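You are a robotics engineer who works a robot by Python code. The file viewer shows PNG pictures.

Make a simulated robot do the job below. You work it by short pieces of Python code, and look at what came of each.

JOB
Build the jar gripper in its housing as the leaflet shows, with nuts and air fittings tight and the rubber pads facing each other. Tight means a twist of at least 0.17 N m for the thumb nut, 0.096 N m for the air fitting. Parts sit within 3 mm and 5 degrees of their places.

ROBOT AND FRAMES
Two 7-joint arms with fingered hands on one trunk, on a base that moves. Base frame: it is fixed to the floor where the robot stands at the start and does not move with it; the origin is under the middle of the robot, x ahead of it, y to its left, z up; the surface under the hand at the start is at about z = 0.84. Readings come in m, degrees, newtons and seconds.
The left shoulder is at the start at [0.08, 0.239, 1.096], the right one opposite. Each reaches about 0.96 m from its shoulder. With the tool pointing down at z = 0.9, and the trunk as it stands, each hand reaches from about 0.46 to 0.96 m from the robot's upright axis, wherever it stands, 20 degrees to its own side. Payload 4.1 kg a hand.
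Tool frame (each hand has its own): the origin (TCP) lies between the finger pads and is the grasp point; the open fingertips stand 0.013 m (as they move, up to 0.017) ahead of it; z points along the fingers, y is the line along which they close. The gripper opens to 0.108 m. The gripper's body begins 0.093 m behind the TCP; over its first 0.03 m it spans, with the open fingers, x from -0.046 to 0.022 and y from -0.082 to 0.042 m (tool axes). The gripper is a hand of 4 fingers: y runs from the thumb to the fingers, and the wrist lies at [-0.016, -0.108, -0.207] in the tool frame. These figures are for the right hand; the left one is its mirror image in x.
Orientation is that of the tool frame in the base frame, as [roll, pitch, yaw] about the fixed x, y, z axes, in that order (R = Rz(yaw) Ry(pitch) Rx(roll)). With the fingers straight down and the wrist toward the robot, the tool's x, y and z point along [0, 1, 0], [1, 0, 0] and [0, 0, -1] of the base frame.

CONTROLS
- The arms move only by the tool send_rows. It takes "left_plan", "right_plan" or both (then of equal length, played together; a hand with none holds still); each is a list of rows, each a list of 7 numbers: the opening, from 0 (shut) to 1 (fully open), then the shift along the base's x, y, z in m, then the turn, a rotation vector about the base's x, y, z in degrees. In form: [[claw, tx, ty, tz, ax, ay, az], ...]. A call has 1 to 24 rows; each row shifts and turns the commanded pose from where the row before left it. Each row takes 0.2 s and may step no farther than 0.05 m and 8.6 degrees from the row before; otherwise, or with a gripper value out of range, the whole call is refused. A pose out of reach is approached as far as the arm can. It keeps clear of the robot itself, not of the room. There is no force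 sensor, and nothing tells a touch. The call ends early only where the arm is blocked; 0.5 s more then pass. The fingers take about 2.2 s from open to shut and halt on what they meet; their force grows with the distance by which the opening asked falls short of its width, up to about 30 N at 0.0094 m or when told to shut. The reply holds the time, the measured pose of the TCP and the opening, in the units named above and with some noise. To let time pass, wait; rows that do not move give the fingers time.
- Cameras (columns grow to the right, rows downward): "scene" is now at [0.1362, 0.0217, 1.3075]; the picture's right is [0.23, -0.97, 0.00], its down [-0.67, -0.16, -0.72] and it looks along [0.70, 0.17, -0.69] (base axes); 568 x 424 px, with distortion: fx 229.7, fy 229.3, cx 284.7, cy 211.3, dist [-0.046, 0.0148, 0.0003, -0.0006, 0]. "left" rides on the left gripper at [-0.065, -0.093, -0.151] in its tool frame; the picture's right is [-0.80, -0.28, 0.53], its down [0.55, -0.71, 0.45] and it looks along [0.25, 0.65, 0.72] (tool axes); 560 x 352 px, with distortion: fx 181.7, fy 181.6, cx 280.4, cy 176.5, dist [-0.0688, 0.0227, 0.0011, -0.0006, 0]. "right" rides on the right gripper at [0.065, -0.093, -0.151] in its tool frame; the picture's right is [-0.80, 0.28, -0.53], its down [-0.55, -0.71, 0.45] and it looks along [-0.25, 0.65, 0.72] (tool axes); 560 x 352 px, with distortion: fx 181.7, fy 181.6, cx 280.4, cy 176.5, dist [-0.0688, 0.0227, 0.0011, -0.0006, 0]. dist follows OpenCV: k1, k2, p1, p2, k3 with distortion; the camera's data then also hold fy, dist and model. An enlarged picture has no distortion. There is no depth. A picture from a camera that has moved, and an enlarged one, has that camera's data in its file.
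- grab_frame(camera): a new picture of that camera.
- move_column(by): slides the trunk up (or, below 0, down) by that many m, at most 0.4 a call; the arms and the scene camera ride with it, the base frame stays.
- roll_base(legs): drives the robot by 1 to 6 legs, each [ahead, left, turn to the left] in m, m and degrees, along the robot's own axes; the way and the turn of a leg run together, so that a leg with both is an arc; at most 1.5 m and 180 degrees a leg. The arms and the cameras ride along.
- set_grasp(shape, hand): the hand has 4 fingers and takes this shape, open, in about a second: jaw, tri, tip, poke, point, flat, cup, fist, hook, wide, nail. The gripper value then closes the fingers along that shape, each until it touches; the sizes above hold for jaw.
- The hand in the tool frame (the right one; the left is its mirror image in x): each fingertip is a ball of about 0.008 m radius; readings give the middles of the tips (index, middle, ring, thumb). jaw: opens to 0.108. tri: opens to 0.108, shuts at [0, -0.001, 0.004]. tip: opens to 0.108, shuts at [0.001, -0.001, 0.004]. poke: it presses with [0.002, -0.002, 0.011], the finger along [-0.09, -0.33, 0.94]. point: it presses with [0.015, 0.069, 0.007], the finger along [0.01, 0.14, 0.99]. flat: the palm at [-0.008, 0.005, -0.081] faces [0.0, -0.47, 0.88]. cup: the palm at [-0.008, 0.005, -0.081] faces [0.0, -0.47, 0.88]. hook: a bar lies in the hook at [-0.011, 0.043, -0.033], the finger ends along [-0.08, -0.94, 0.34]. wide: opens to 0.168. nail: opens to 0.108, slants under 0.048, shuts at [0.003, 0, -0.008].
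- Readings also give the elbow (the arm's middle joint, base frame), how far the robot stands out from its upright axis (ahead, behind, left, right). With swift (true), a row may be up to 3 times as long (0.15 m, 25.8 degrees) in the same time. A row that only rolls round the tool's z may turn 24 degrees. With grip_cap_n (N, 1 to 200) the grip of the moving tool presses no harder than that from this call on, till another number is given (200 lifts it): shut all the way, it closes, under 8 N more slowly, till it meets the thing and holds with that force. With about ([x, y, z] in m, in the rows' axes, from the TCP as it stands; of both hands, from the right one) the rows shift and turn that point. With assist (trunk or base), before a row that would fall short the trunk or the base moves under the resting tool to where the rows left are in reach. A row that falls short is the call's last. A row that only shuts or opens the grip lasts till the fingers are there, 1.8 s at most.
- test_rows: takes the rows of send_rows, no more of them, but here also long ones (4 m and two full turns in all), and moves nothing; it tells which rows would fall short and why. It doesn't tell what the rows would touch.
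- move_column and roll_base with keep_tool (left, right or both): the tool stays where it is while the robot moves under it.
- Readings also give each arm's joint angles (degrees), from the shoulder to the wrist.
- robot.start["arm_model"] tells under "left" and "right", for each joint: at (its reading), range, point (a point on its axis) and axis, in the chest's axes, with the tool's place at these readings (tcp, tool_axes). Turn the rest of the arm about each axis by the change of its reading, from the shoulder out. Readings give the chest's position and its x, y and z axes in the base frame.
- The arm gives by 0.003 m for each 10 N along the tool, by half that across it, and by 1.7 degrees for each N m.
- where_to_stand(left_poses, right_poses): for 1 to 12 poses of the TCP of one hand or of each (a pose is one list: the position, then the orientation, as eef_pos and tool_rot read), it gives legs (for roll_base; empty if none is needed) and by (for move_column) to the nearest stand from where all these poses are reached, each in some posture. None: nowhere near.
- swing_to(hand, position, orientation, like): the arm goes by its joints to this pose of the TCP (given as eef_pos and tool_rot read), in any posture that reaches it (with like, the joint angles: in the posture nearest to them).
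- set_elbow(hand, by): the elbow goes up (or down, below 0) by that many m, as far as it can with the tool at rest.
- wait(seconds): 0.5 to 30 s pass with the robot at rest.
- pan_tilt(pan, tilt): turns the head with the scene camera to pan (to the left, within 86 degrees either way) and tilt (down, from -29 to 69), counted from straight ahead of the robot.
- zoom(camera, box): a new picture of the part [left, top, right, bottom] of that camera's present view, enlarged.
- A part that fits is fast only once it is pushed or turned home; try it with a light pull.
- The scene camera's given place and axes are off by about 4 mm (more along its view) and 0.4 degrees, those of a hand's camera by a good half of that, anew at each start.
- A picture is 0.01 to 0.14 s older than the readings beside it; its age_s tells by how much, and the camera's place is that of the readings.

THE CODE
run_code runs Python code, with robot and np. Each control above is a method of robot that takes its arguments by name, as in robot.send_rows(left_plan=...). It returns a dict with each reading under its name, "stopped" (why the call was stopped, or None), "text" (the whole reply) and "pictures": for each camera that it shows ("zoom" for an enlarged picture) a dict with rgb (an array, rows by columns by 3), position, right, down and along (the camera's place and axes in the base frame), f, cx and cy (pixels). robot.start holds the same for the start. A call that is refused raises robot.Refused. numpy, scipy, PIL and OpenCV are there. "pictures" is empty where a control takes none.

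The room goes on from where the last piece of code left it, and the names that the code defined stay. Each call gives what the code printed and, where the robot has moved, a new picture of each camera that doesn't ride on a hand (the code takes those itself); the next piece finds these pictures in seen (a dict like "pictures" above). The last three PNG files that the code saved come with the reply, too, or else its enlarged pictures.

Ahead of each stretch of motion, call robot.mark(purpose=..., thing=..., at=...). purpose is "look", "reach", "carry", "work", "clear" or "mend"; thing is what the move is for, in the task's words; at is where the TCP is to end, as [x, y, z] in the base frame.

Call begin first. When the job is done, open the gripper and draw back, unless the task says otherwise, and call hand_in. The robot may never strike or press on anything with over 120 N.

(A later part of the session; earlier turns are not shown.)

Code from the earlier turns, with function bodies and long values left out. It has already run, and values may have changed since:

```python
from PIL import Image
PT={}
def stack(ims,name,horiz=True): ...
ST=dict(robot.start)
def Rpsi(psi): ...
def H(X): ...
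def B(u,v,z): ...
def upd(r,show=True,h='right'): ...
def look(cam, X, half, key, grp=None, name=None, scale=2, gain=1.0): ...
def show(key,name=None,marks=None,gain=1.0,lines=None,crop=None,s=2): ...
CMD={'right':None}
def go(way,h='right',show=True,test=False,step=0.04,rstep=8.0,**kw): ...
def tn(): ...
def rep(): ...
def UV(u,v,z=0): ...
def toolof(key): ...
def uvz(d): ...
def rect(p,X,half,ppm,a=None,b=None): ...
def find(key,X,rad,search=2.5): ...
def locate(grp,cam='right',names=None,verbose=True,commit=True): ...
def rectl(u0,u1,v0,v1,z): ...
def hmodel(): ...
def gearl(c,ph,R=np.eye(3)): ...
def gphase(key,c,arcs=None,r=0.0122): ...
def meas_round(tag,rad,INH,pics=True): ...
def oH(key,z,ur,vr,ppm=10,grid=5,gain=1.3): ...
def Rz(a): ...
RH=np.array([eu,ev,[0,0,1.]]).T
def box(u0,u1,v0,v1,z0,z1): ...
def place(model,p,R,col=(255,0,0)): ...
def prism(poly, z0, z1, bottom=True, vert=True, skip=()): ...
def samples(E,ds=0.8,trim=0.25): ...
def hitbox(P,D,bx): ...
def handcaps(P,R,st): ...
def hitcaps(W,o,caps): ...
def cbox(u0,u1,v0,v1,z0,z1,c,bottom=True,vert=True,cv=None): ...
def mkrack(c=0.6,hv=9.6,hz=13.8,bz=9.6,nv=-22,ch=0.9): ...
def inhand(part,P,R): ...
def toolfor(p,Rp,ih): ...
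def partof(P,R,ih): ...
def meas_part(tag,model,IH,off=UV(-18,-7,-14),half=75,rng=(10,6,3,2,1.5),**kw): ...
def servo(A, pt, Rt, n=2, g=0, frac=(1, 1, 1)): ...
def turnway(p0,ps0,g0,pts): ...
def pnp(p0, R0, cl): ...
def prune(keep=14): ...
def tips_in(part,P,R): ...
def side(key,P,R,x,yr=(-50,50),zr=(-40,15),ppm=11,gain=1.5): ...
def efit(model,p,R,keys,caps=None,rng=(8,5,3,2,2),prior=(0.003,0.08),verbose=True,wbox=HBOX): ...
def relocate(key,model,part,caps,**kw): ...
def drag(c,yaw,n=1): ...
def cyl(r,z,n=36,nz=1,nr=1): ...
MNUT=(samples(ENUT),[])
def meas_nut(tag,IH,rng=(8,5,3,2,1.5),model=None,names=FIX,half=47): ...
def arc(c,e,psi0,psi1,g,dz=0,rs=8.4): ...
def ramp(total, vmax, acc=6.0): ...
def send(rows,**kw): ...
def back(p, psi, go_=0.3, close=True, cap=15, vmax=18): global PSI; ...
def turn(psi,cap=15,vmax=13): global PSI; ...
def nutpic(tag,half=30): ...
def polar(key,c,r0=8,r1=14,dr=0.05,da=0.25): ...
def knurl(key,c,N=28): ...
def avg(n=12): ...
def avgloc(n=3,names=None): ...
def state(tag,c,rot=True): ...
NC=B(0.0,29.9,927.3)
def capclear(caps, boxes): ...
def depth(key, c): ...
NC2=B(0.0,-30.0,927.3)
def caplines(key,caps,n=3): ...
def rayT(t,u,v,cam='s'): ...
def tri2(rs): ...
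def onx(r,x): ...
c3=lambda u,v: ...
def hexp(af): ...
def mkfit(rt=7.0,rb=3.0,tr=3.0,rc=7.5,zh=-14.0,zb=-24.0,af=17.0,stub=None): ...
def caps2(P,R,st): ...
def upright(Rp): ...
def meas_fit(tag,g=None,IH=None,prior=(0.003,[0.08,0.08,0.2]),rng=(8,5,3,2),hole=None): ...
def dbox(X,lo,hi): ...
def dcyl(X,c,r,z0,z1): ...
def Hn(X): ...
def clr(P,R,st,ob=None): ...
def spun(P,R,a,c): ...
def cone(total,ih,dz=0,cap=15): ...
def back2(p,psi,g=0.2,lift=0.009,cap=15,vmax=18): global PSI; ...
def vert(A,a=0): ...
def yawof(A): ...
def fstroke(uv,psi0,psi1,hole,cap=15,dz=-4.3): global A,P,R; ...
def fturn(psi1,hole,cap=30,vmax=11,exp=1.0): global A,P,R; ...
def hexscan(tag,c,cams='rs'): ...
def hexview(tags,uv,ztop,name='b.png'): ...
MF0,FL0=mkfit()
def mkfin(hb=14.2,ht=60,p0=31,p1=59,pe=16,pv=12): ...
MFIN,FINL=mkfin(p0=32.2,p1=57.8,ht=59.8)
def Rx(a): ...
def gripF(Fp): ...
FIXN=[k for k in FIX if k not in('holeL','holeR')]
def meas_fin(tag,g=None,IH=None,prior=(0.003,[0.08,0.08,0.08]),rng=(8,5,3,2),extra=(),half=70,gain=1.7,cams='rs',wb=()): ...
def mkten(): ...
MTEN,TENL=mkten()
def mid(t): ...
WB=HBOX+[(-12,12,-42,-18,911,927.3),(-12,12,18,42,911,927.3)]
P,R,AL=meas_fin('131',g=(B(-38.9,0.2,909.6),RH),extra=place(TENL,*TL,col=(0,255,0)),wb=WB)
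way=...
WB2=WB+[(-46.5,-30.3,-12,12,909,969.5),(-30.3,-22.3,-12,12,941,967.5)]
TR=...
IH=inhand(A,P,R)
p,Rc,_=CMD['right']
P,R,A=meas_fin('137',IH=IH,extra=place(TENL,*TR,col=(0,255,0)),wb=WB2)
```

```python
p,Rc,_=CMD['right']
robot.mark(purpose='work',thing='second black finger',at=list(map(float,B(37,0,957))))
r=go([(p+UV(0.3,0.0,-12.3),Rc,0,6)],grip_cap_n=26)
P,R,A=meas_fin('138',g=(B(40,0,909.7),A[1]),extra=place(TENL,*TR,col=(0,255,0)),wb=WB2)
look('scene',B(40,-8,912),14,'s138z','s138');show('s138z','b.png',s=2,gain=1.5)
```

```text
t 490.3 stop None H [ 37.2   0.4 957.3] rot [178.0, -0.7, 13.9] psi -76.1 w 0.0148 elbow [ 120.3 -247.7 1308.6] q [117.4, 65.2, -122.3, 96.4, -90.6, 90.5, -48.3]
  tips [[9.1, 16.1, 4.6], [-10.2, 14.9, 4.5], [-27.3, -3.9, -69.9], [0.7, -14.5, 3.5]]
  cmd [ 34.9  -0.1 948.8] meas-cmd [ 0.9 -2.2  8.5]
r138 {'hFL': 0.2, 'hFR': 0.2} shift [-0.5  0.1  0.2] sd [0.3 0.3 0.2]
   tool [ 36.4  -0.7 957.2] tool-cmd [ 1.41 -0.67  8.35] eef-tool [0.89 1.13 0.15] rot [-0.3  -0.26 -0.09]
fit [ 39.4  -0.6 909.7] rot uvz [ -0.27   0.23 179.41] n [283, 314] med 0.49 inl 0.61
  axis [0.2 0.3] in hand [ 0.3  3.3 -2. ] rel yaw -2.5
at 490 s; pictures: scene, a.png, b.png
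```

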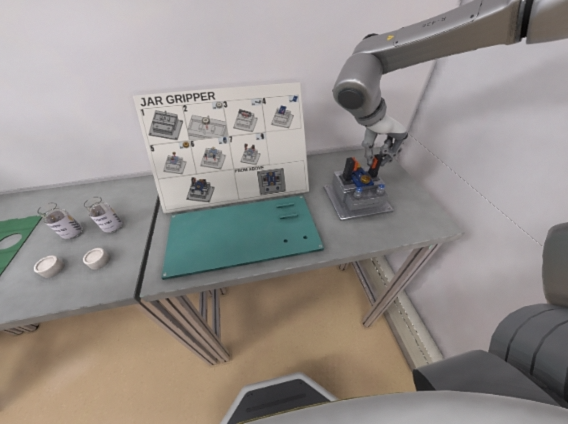

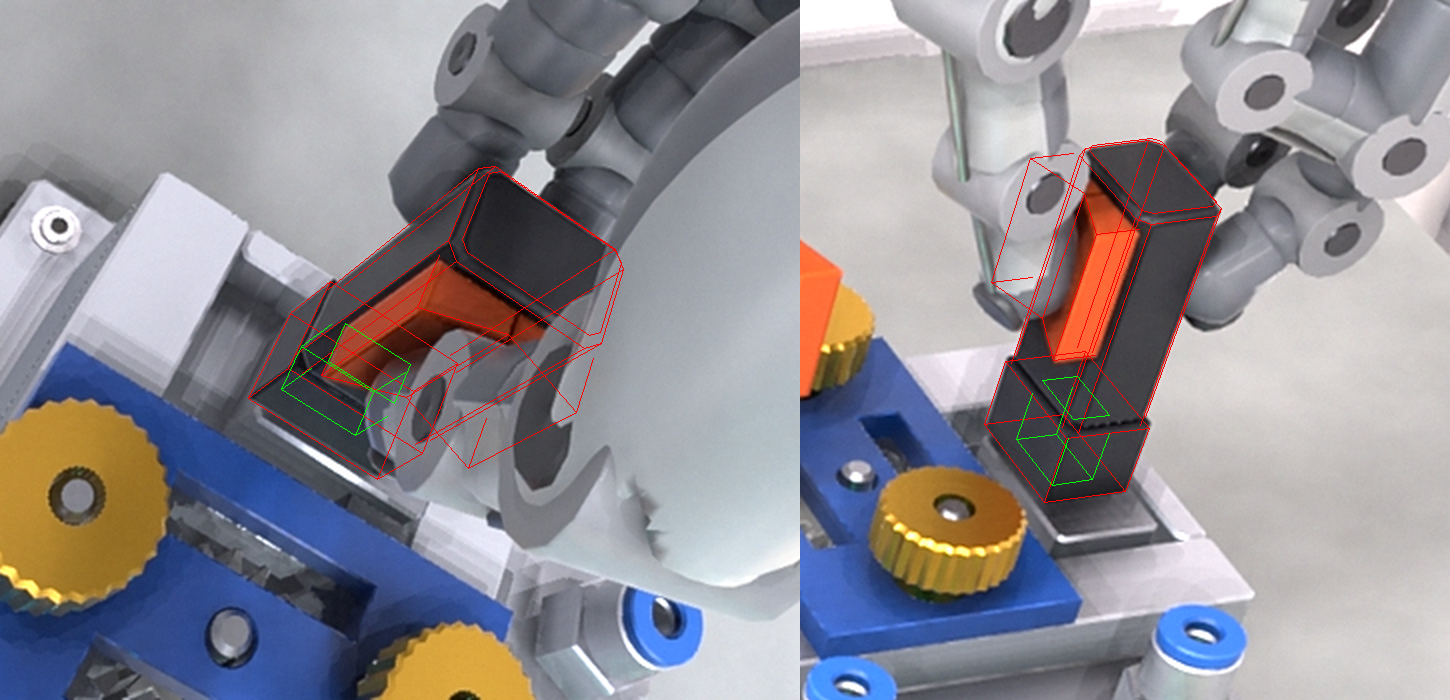

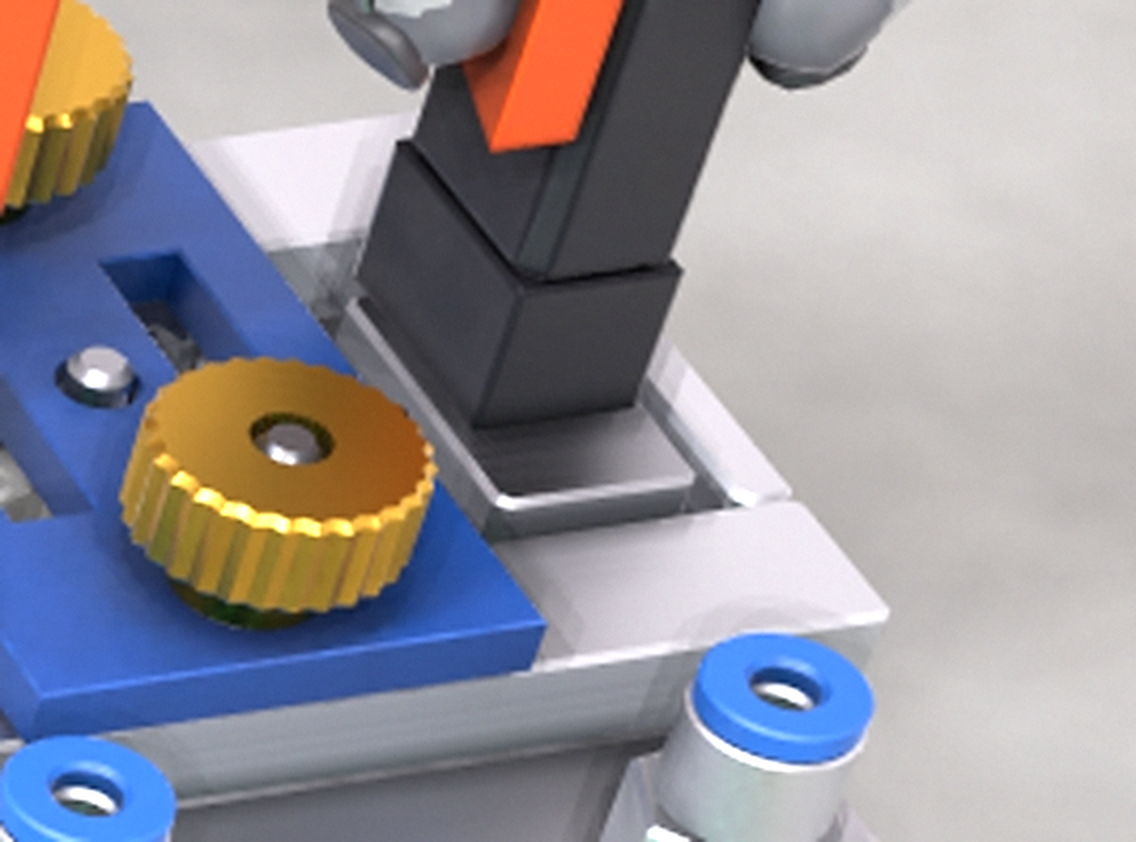

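```python
p,Rc,_=CMD['right']
r=go([(p+UV(0,0,9.4),Rc,0,4)])
P,R,A=meas_fin('139',g=A,extra=place(TENL,*TR,col=(0,255,0)),wb=WB2)
look('scene',B(40,-8,912),14,'s139z','s139')
stack([show(k,s=3,gain=1.5,crop=(450,300,1150,850)) for k in ('s138z','s139z')],'b.png')
look('scene',B(-38.5,0,938),36,'s139L','s139')
ALn=efit(MFIN,*AL,['s139L'],caps2(P,R,ST),rng=(5,3,2),prior=(np.array([0.003,0.003,0.0001]),[0.02,0.02,0.03]),wbox=WB)
```

```text
t 491.6 stop None H [ 36.9   0.5 958.8] rot [178.1, -0.5, 14.2] psi -75.8 w 0.014 elbow [ 122.  -249.2 1312.1] q [117.7, 65.5, -122.1, 96.4, -90.4, 90.9, -48.7]
  tips [[10.2, 15.1, 3.8], [-10.2, 14.9, 4.5], [-27.3, -3.9, -69.9], [0.0, -16.0, 2.6]]
  cmd [ 34.9  -0.1 958.2] meas-cmd [ 0.9 -1.8  0.6]
r139 {'hFL': 0.3, 'hFR': 0.4} shift [ 0.1 -0.3  1.2] sd [0.3 0.3 0.2]
   tool [ 36.9  -0.2 958.8] tool-cmd [ 1.95 -0.16  0.64] eef-tool [-0.04  0.69 -0.04] rot [-0.19  0.05 -0.01]
fit [ 40.1   0.3 910.3] rot uvz [  -0.06   -0.75 -179.14] n [297, 292] med 0.52 inl 0.64
  axis [-0.7  0.1] in hand [ 0.5  2.6 -0.8] rel yaw -1.1
fit [-38.3  -0.2 909.6] rot uvz [-0.14 -0.2  -0.6 ] n [479] med 0.29 inl 0.73
at 492 s; pictures: scene, a.png, b.png
```

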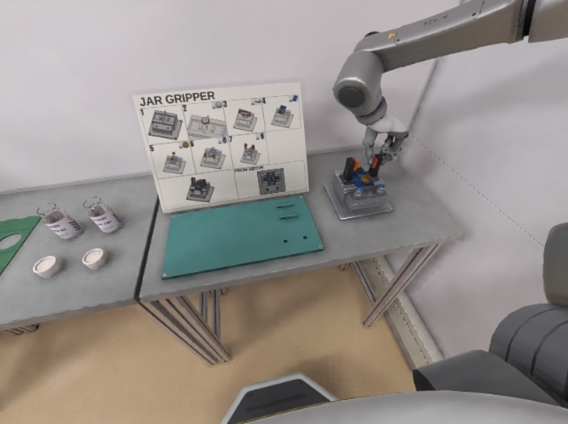

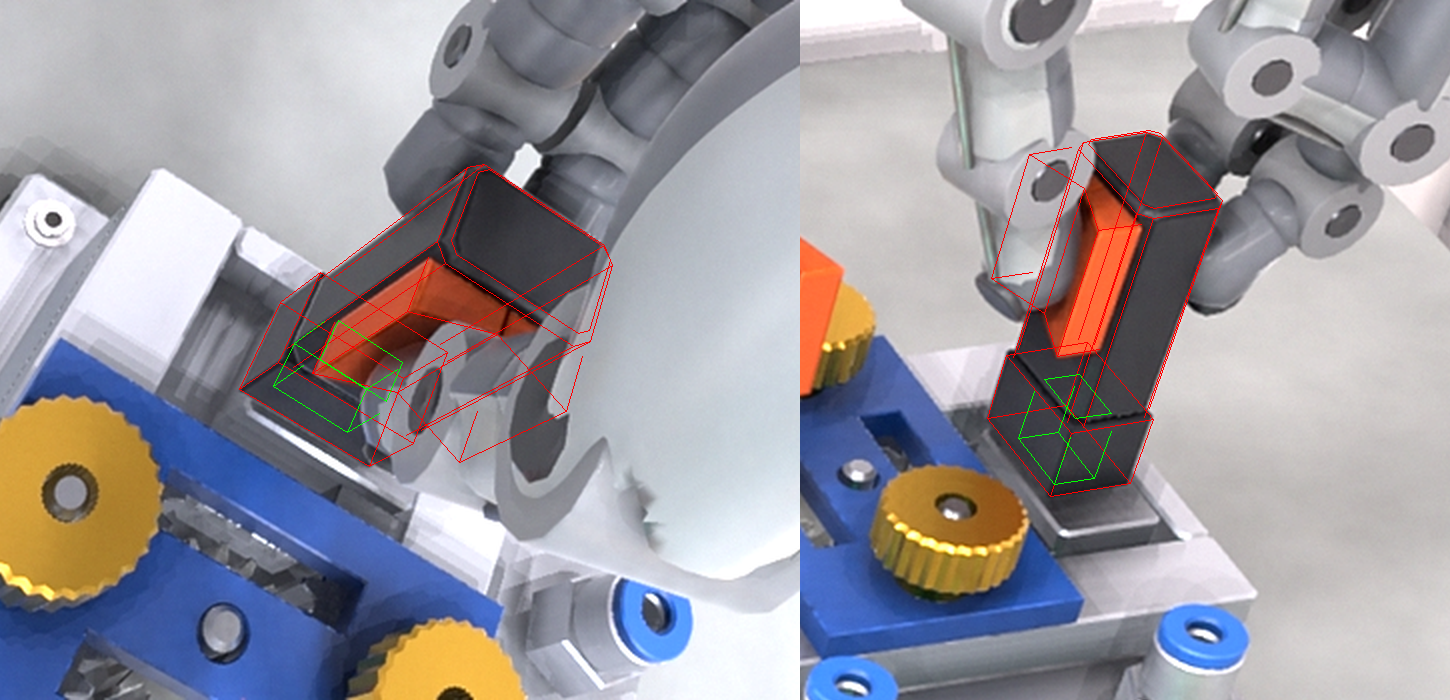

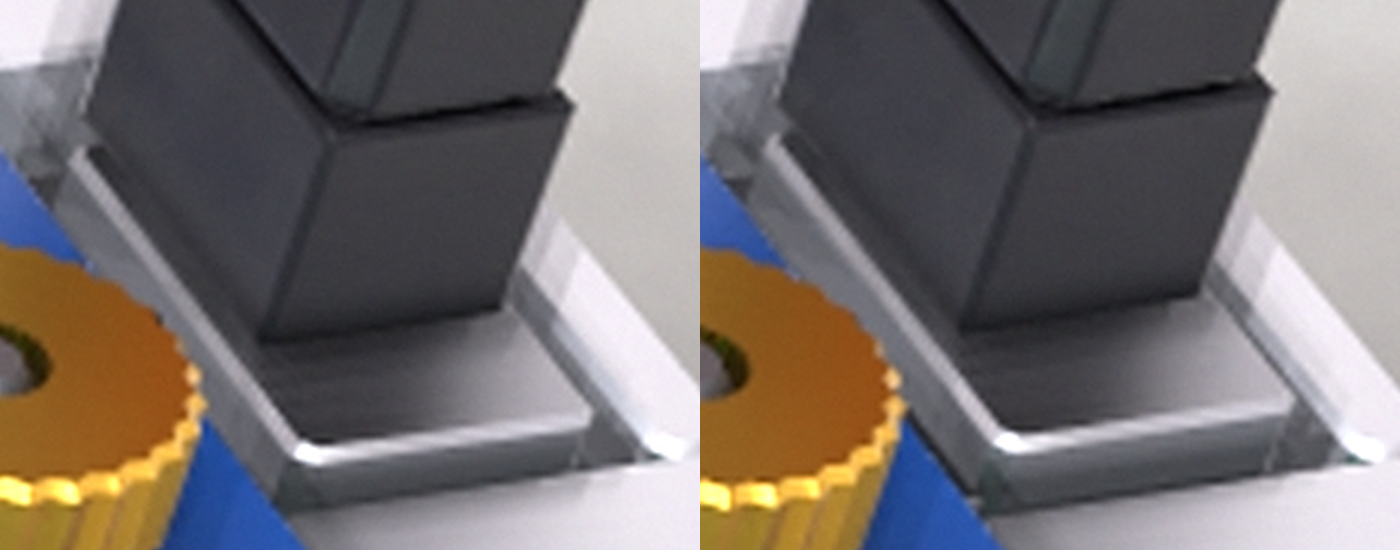

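```python
p,Rc,_=CMD['right']
robot.mark(purpose='clear',thing='second black finger',at=list(map(float,B(10,-130,1050))))
r=go([(p+UV(1.6,0,-3.8),Rc,0,3)],show=False)
r=send([[0.33,0,0,0,0,0,0]]);CMD['right']=(*CMD['right'][:2],0.33);upd(r)
P,R,AR=meas_fin('140',g=(B(40.6,0,909.6),RH@Rz(180)),extra=(),wb=WB2)
look('scene',B(-38.5,0,938),36,'s140L','s140')
ALn=efit(MFIN,*AL,['s140L'],caps2(P,R,ST),rng=(5,3,2),prior=(np.array([0.003,0.003,0.0001]),[0.02,0.02,0.03]),wbox=WB)
```

```text
t 494.4 stop None H [ 39.2   0.5 958.2] rot [178.1, -0.6, 14.2] psi -75.8 w 0.0366 elbow [ 124.6 -246.2 1310.4] q [117.4, 65.6, -122.1, 96.3, -90.6, 90.7, -48.8]
  tips [[9.5, 25.8, 3.9], [-9.1, 26.3, 3.9], [-27.0, -8.7, -61.1], [-1.6, -25.9, 3.1]]
r140 {'hFL': 0.1, 'hFR': 0.3} shift [-1.4 -0.2  0.6] sd [0.3 0.3 0.2]
   tool [ 38.5   0.1 957.8] tool-cmd [1.92 0.17 3.36] eef-tool [0.75 0.37 0.43] rot [-0.24 -0.06 -0.04]
fit [ 41.6   0.6 909.6] rot uvz [  -0.14   -0.75 -178.35] n [365, 366] med 0.55 inl 0.63
  axis [-0.7  0.1] in hand [ 0.6  2.6 -1.2] rel yaw -0.2
fit [-38.3  -0.2 909.6] rot uvz [-0.16 -0.16 -0.58] n [478] med 0.27 inl 0.73
at 494 s; pictures: scene, a.png
```

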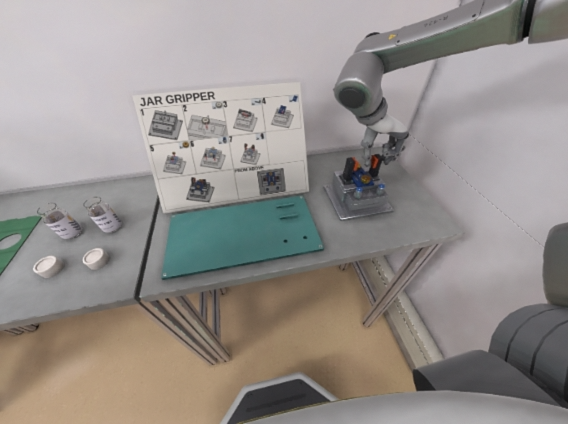

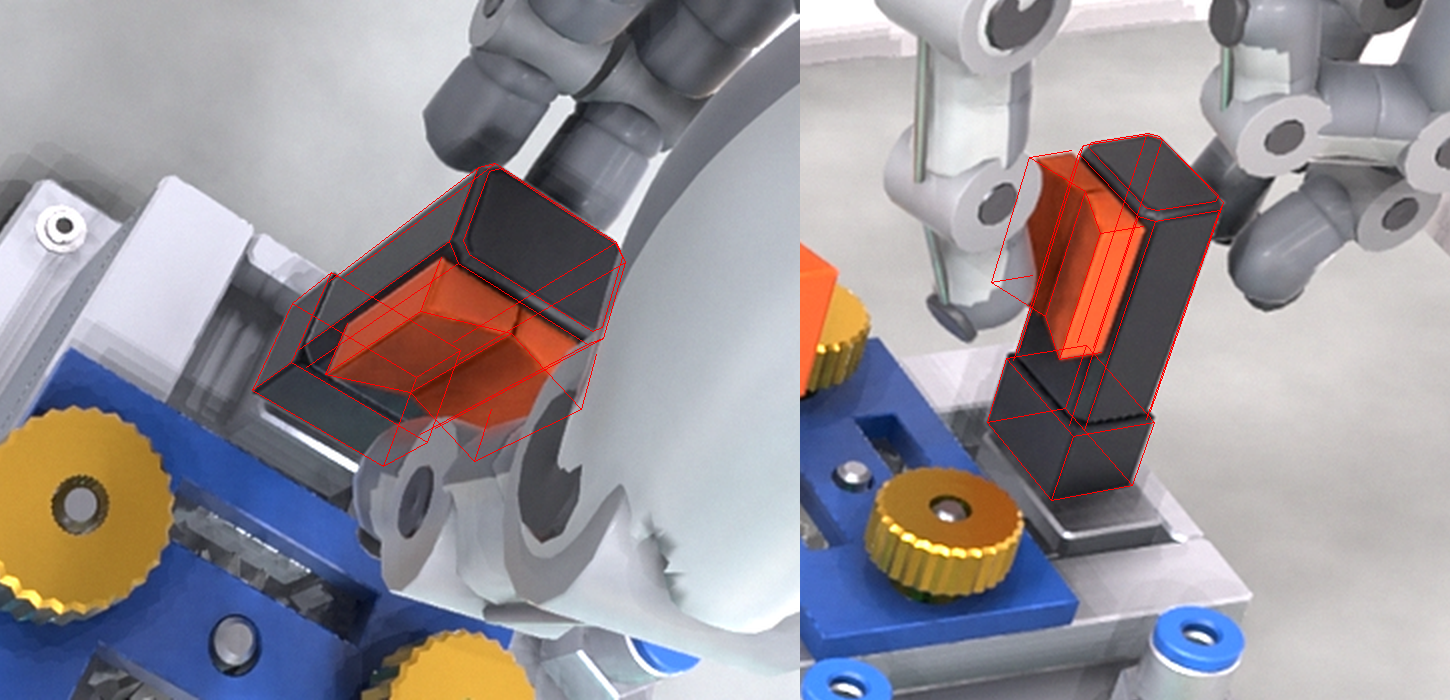

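```python
z=robot.zoom(camera='scene',box=[252,165,292,197])['pictures']['zoom']
im=Image.fromarray(z['rgb']);print(im.size);im.resize((im.width*2,im.height*2),Image.LANCZOS).save('a.png');ZZ=z
z2=robot.zoom(camera='scene',box=[140,105,310,210])['pictures']['zoom'];im=Image.fromarray(z2['rgb']);im.resize((im.width*2,im.height*2),Image.LANCZOS).save('b.png')
print({k:H(PT[k]) for k in ('hFL','hFR','hNL','hNR')})
```

```text
(568, 421)
{'hFL': array([-70.9,  46.1, 849.7]), 'hFR': array([ 71.2,  45.9, 849.7]), 'hNL': array([-71.1, -81. , 849.8]), 'hNR': array([ 71.1, -81. , 849.8])}
at 494 s; pictures: a.png, b.png
```

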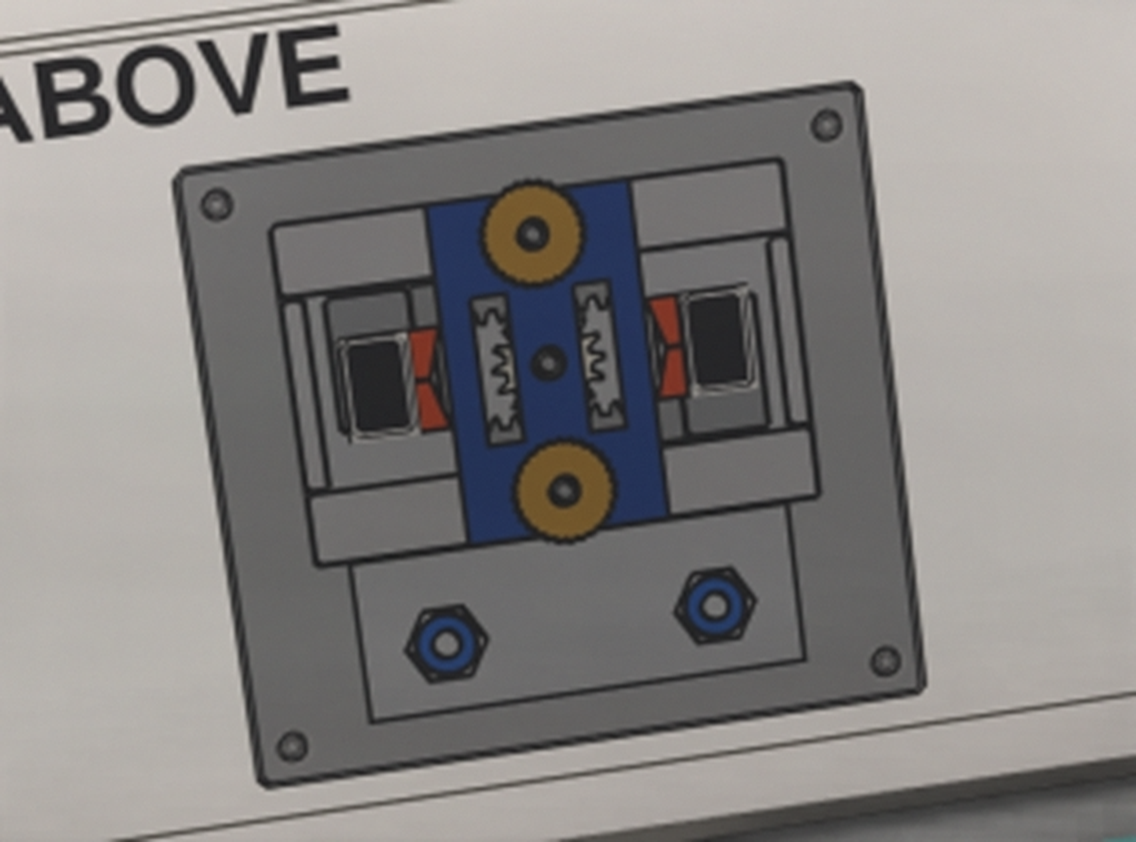

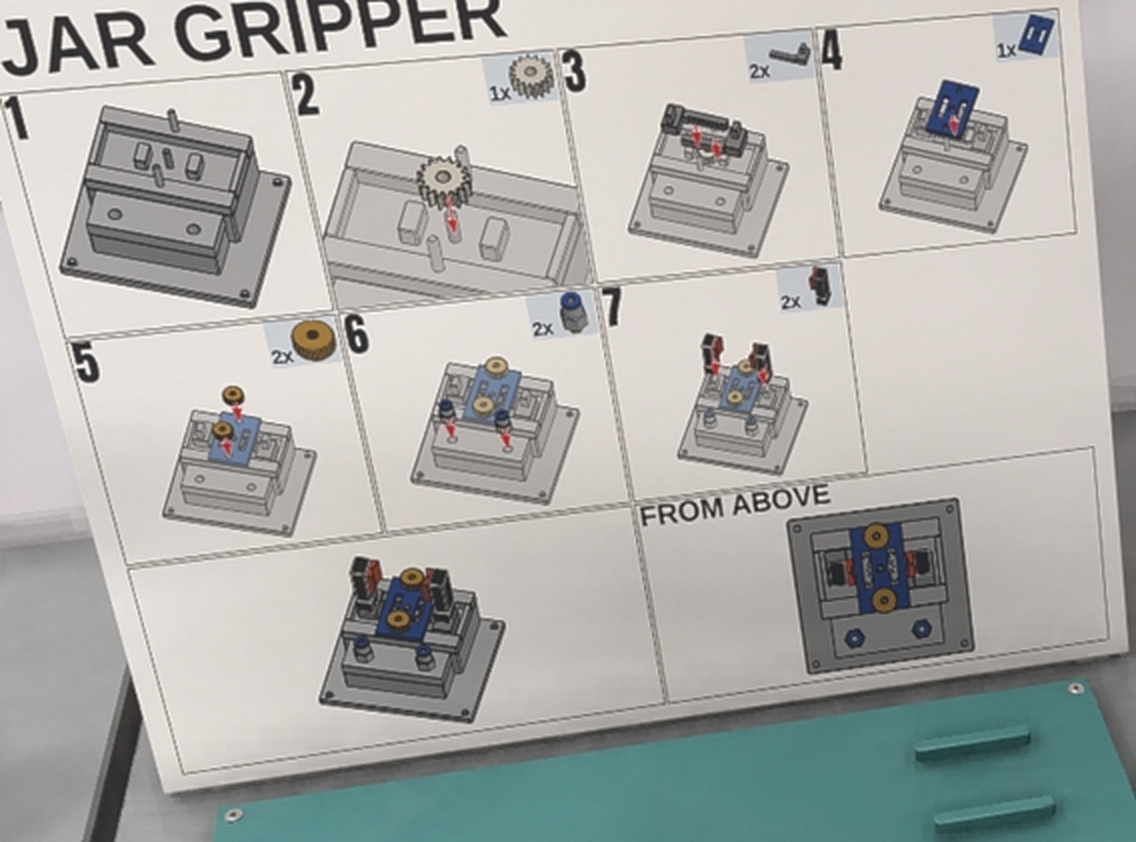

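```python
p,Rc,_=CMD['right']
pe=B(30,-120,1080)
robot.mark(purpose='clear',thing='second black finger',at=list(map(float,pe)))
way=[(p+UV(0,0,36),Rc,0.34),(p+UV(0,-15,70),Rpsi(-76),0.5),(pe,Rpsi(-76),1.0,5)]
r=go(way)
locate('s141','scene',names=FIXN,commit=False)
look('scene',B(0,-20,920),36,'s141');look('right',B(0,-15,915),75,'r141x')
show('s141','a.png',s=2,gain=1.15);show('r141x','b.png',s=2,gain=1.2)
```

```text
t 496.4 stop None H [  35.5 -120.5 1082.8] rot [-180.0, 0.1, 14.1] psi -75.9 w 0.0896 elbow [ 175.3 -356.7 1350.7] q [136.1, 80.6, -120.3, 112.6, -83.4, 106.4, -50.3]
  tips [[9.6, 51.6, 3.3], [-8.3, 51.1, 4.2], [-27.0, -8.7, -61.1], [-5.7, -52.4, 3.1]]
  cmd [  30. -120. 1080.] meas-cmd [ 0.7 -5.4  2.8]
s141 {'matFR': 0.4, 'matNR': 0.3, 'matFL': 0.5, 'matNL': 0.2, 'hFL': 0.2, 'hNL': 0.5, 'hNR': 0.3} shift [0.1 0.1 0. ] sd [0.1 0.1 0.1]
at 497 s; pictures: scene, a.png, b.png
```

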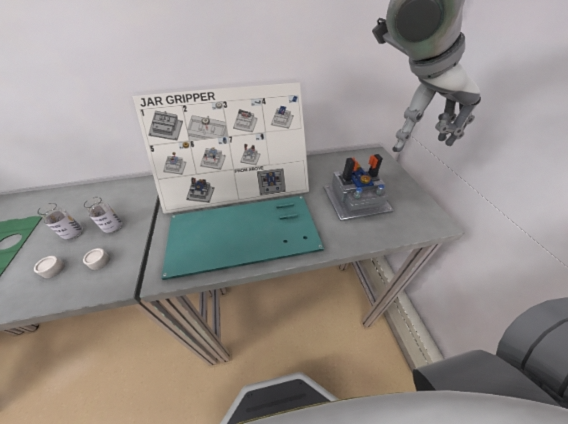

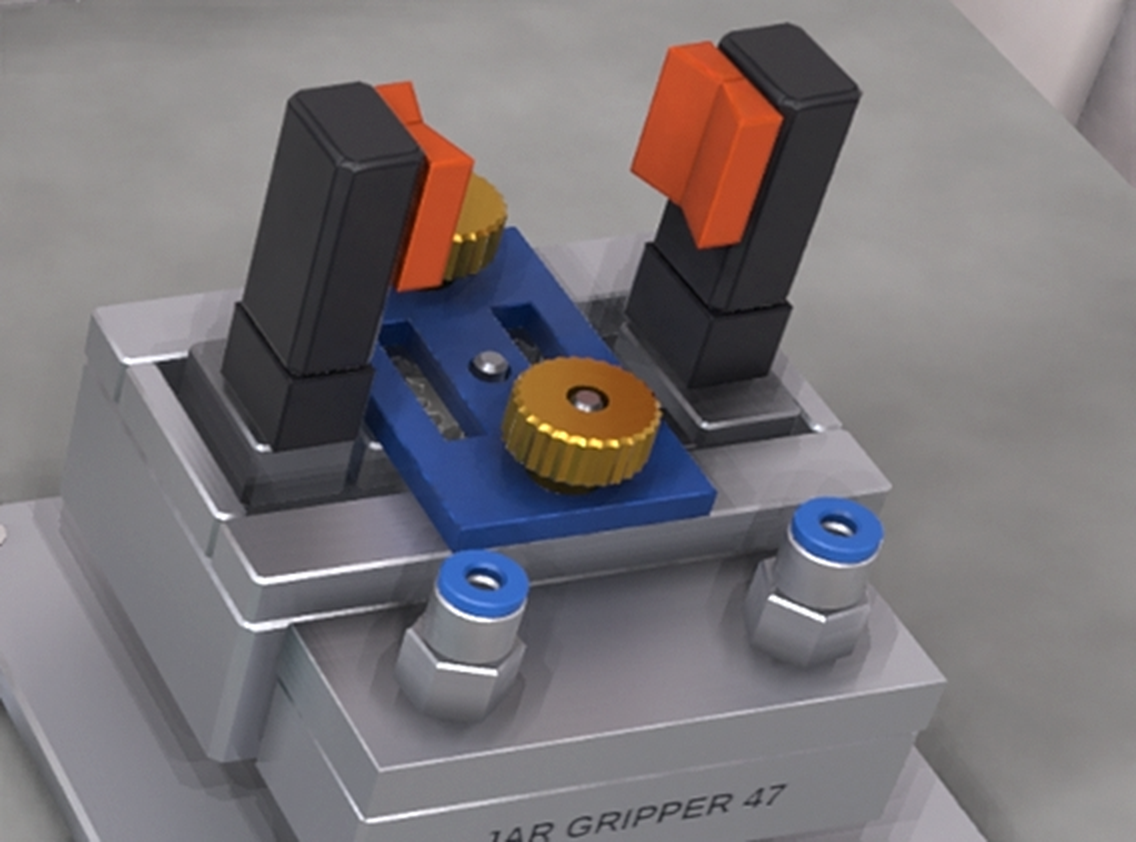

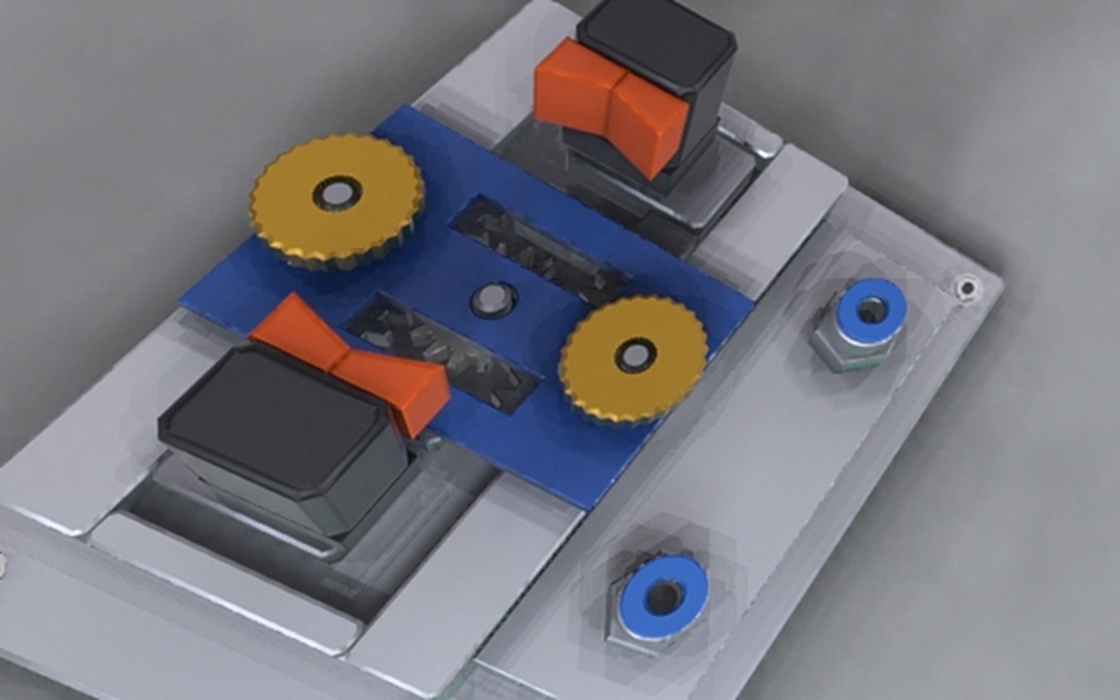

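```python
P,R=locate('r141x',names=FIXN,commit=False);look('right',B(0,-15,925),85,'r141x')
ks=['s141','r141x']
for nm,g in (('left finger',AL),('right finger',AR)):
    print(nm,end=' ');efit(MFIN,*g,ks,rng=(5,3,2),prior=(0.003,[0.05,0.05,0.05]),wbox=WB)
for nm,g in (('fit L',(B(-32.1,-62,920.4),RH@Rz(-23))),('fit R',(B(32,-62,920.4),RH@Rz(9)))):
    print(nm,end=' ');efit(MF0,*g,ks,rng=(4,3,2),prior=(0.003,[0.05,0.05,0.15]),wbox=[])
for nm,c in (('nut far',NC),('nut near',NC2)):
    print(nm,end=' ');efit(MNUT,c,RH,ks,rng=(4,3,2),prior=(0.003,[0.05,0.05,0.0001]),wbox=WB2[-2:])
print('hex L', [int(s.argmax()) for s in hexscan('102',B(-32.1,-62,920.4))])
stack([oH('s141',906.7,(-47,-17),(-77,-47),ppm=12,grid=500,gain=1.4),oH('s102',906.7,(-47,-17),(-77,-47),ppm=12,grid=500,gain=1.4),oH('s141',906.7,(17,47),(-77,-47),ppm=12,grid=500,gain=1.4)],'a.png')
```

```text
r141x {'hFL': 0.3, 'hNL': 0.3, 'hNR': 0.2} shift [ 1.4  0.2 -0.1] sd [0.4 0.4 0.3]
   tool [  34.3 -121.  1082.9] tool-cmd [ 4.34 -0.96  2.92] eef-tool [ 1.12  0.51 -0.12] rot [-0.1   0.1   0.09]
left finger fit [-38.2  -0.1 909.6] rot uvz [ 0.1  -0.3  -0.38] n [479, 354] med 0.36 inl 0.74
right finger fit [ 41.6   0.9 909.6] rot uvz [   0.25   -0.79 -178.02] n [379, 428] med 0.4 inl 0.66
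fit L fit [-32.1 -62.1 920.6] rot uvz [ -0.69   0.3  -23.22] n [158, 108] med 0.45 inl 0.72
fit R fit [ 31.9 -62.1 920.5] rot uvz [-0.17  0.24 10.47] n [171, 154] med 0.43 inl 0.69
nut far fit [  0.1  30.1 927.2] rot uvz [-0.71 -0.28 -0.  ] n [26, 87] med 0.44 inl 0.72
nut near fit [  0.  -29.9 927.4] rot uvz [-0.35  0.09  0.  ] n [91, 75] med 0.42 inl 0.73
hex L [37, 40]
at 497 s; pictures: a.png
```

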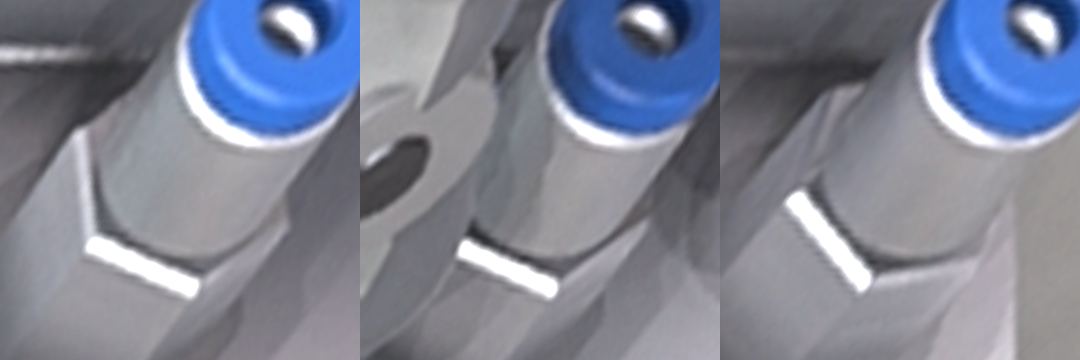

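```python
for nm,c,k0 in (('far',B(0.1,30.0,927.3),'r65'),('near',B(0,-29.9,927.3),'r81')):
    look('right',c,28,'kn'+nm,'r141x');print(nm,'now',knurl('kn'+nm,c),'after tightening',knurl(k0,c))
```

```text
far now (0.113, 6.5, 0.5) after tightening (0.097, 7.0, 0.84)
near now (0.107, 10.4, 0.43) after tightening (0.102, 10.5, 0.78)
at 497 s; pictures: 5634_zoom.png, 5636_zoom.png
```

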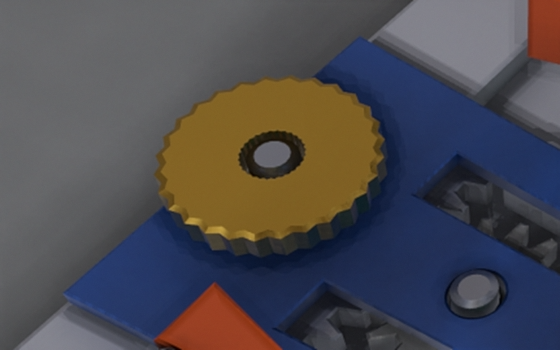

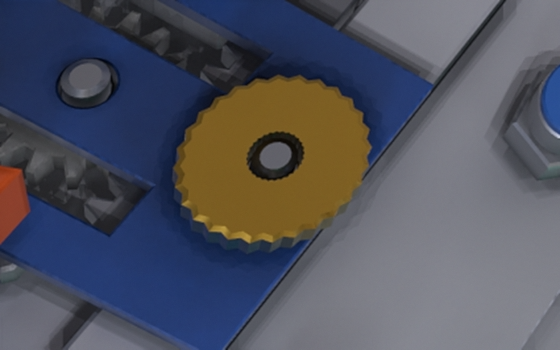

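Request:
hand_in()

```text
Handed in.
```

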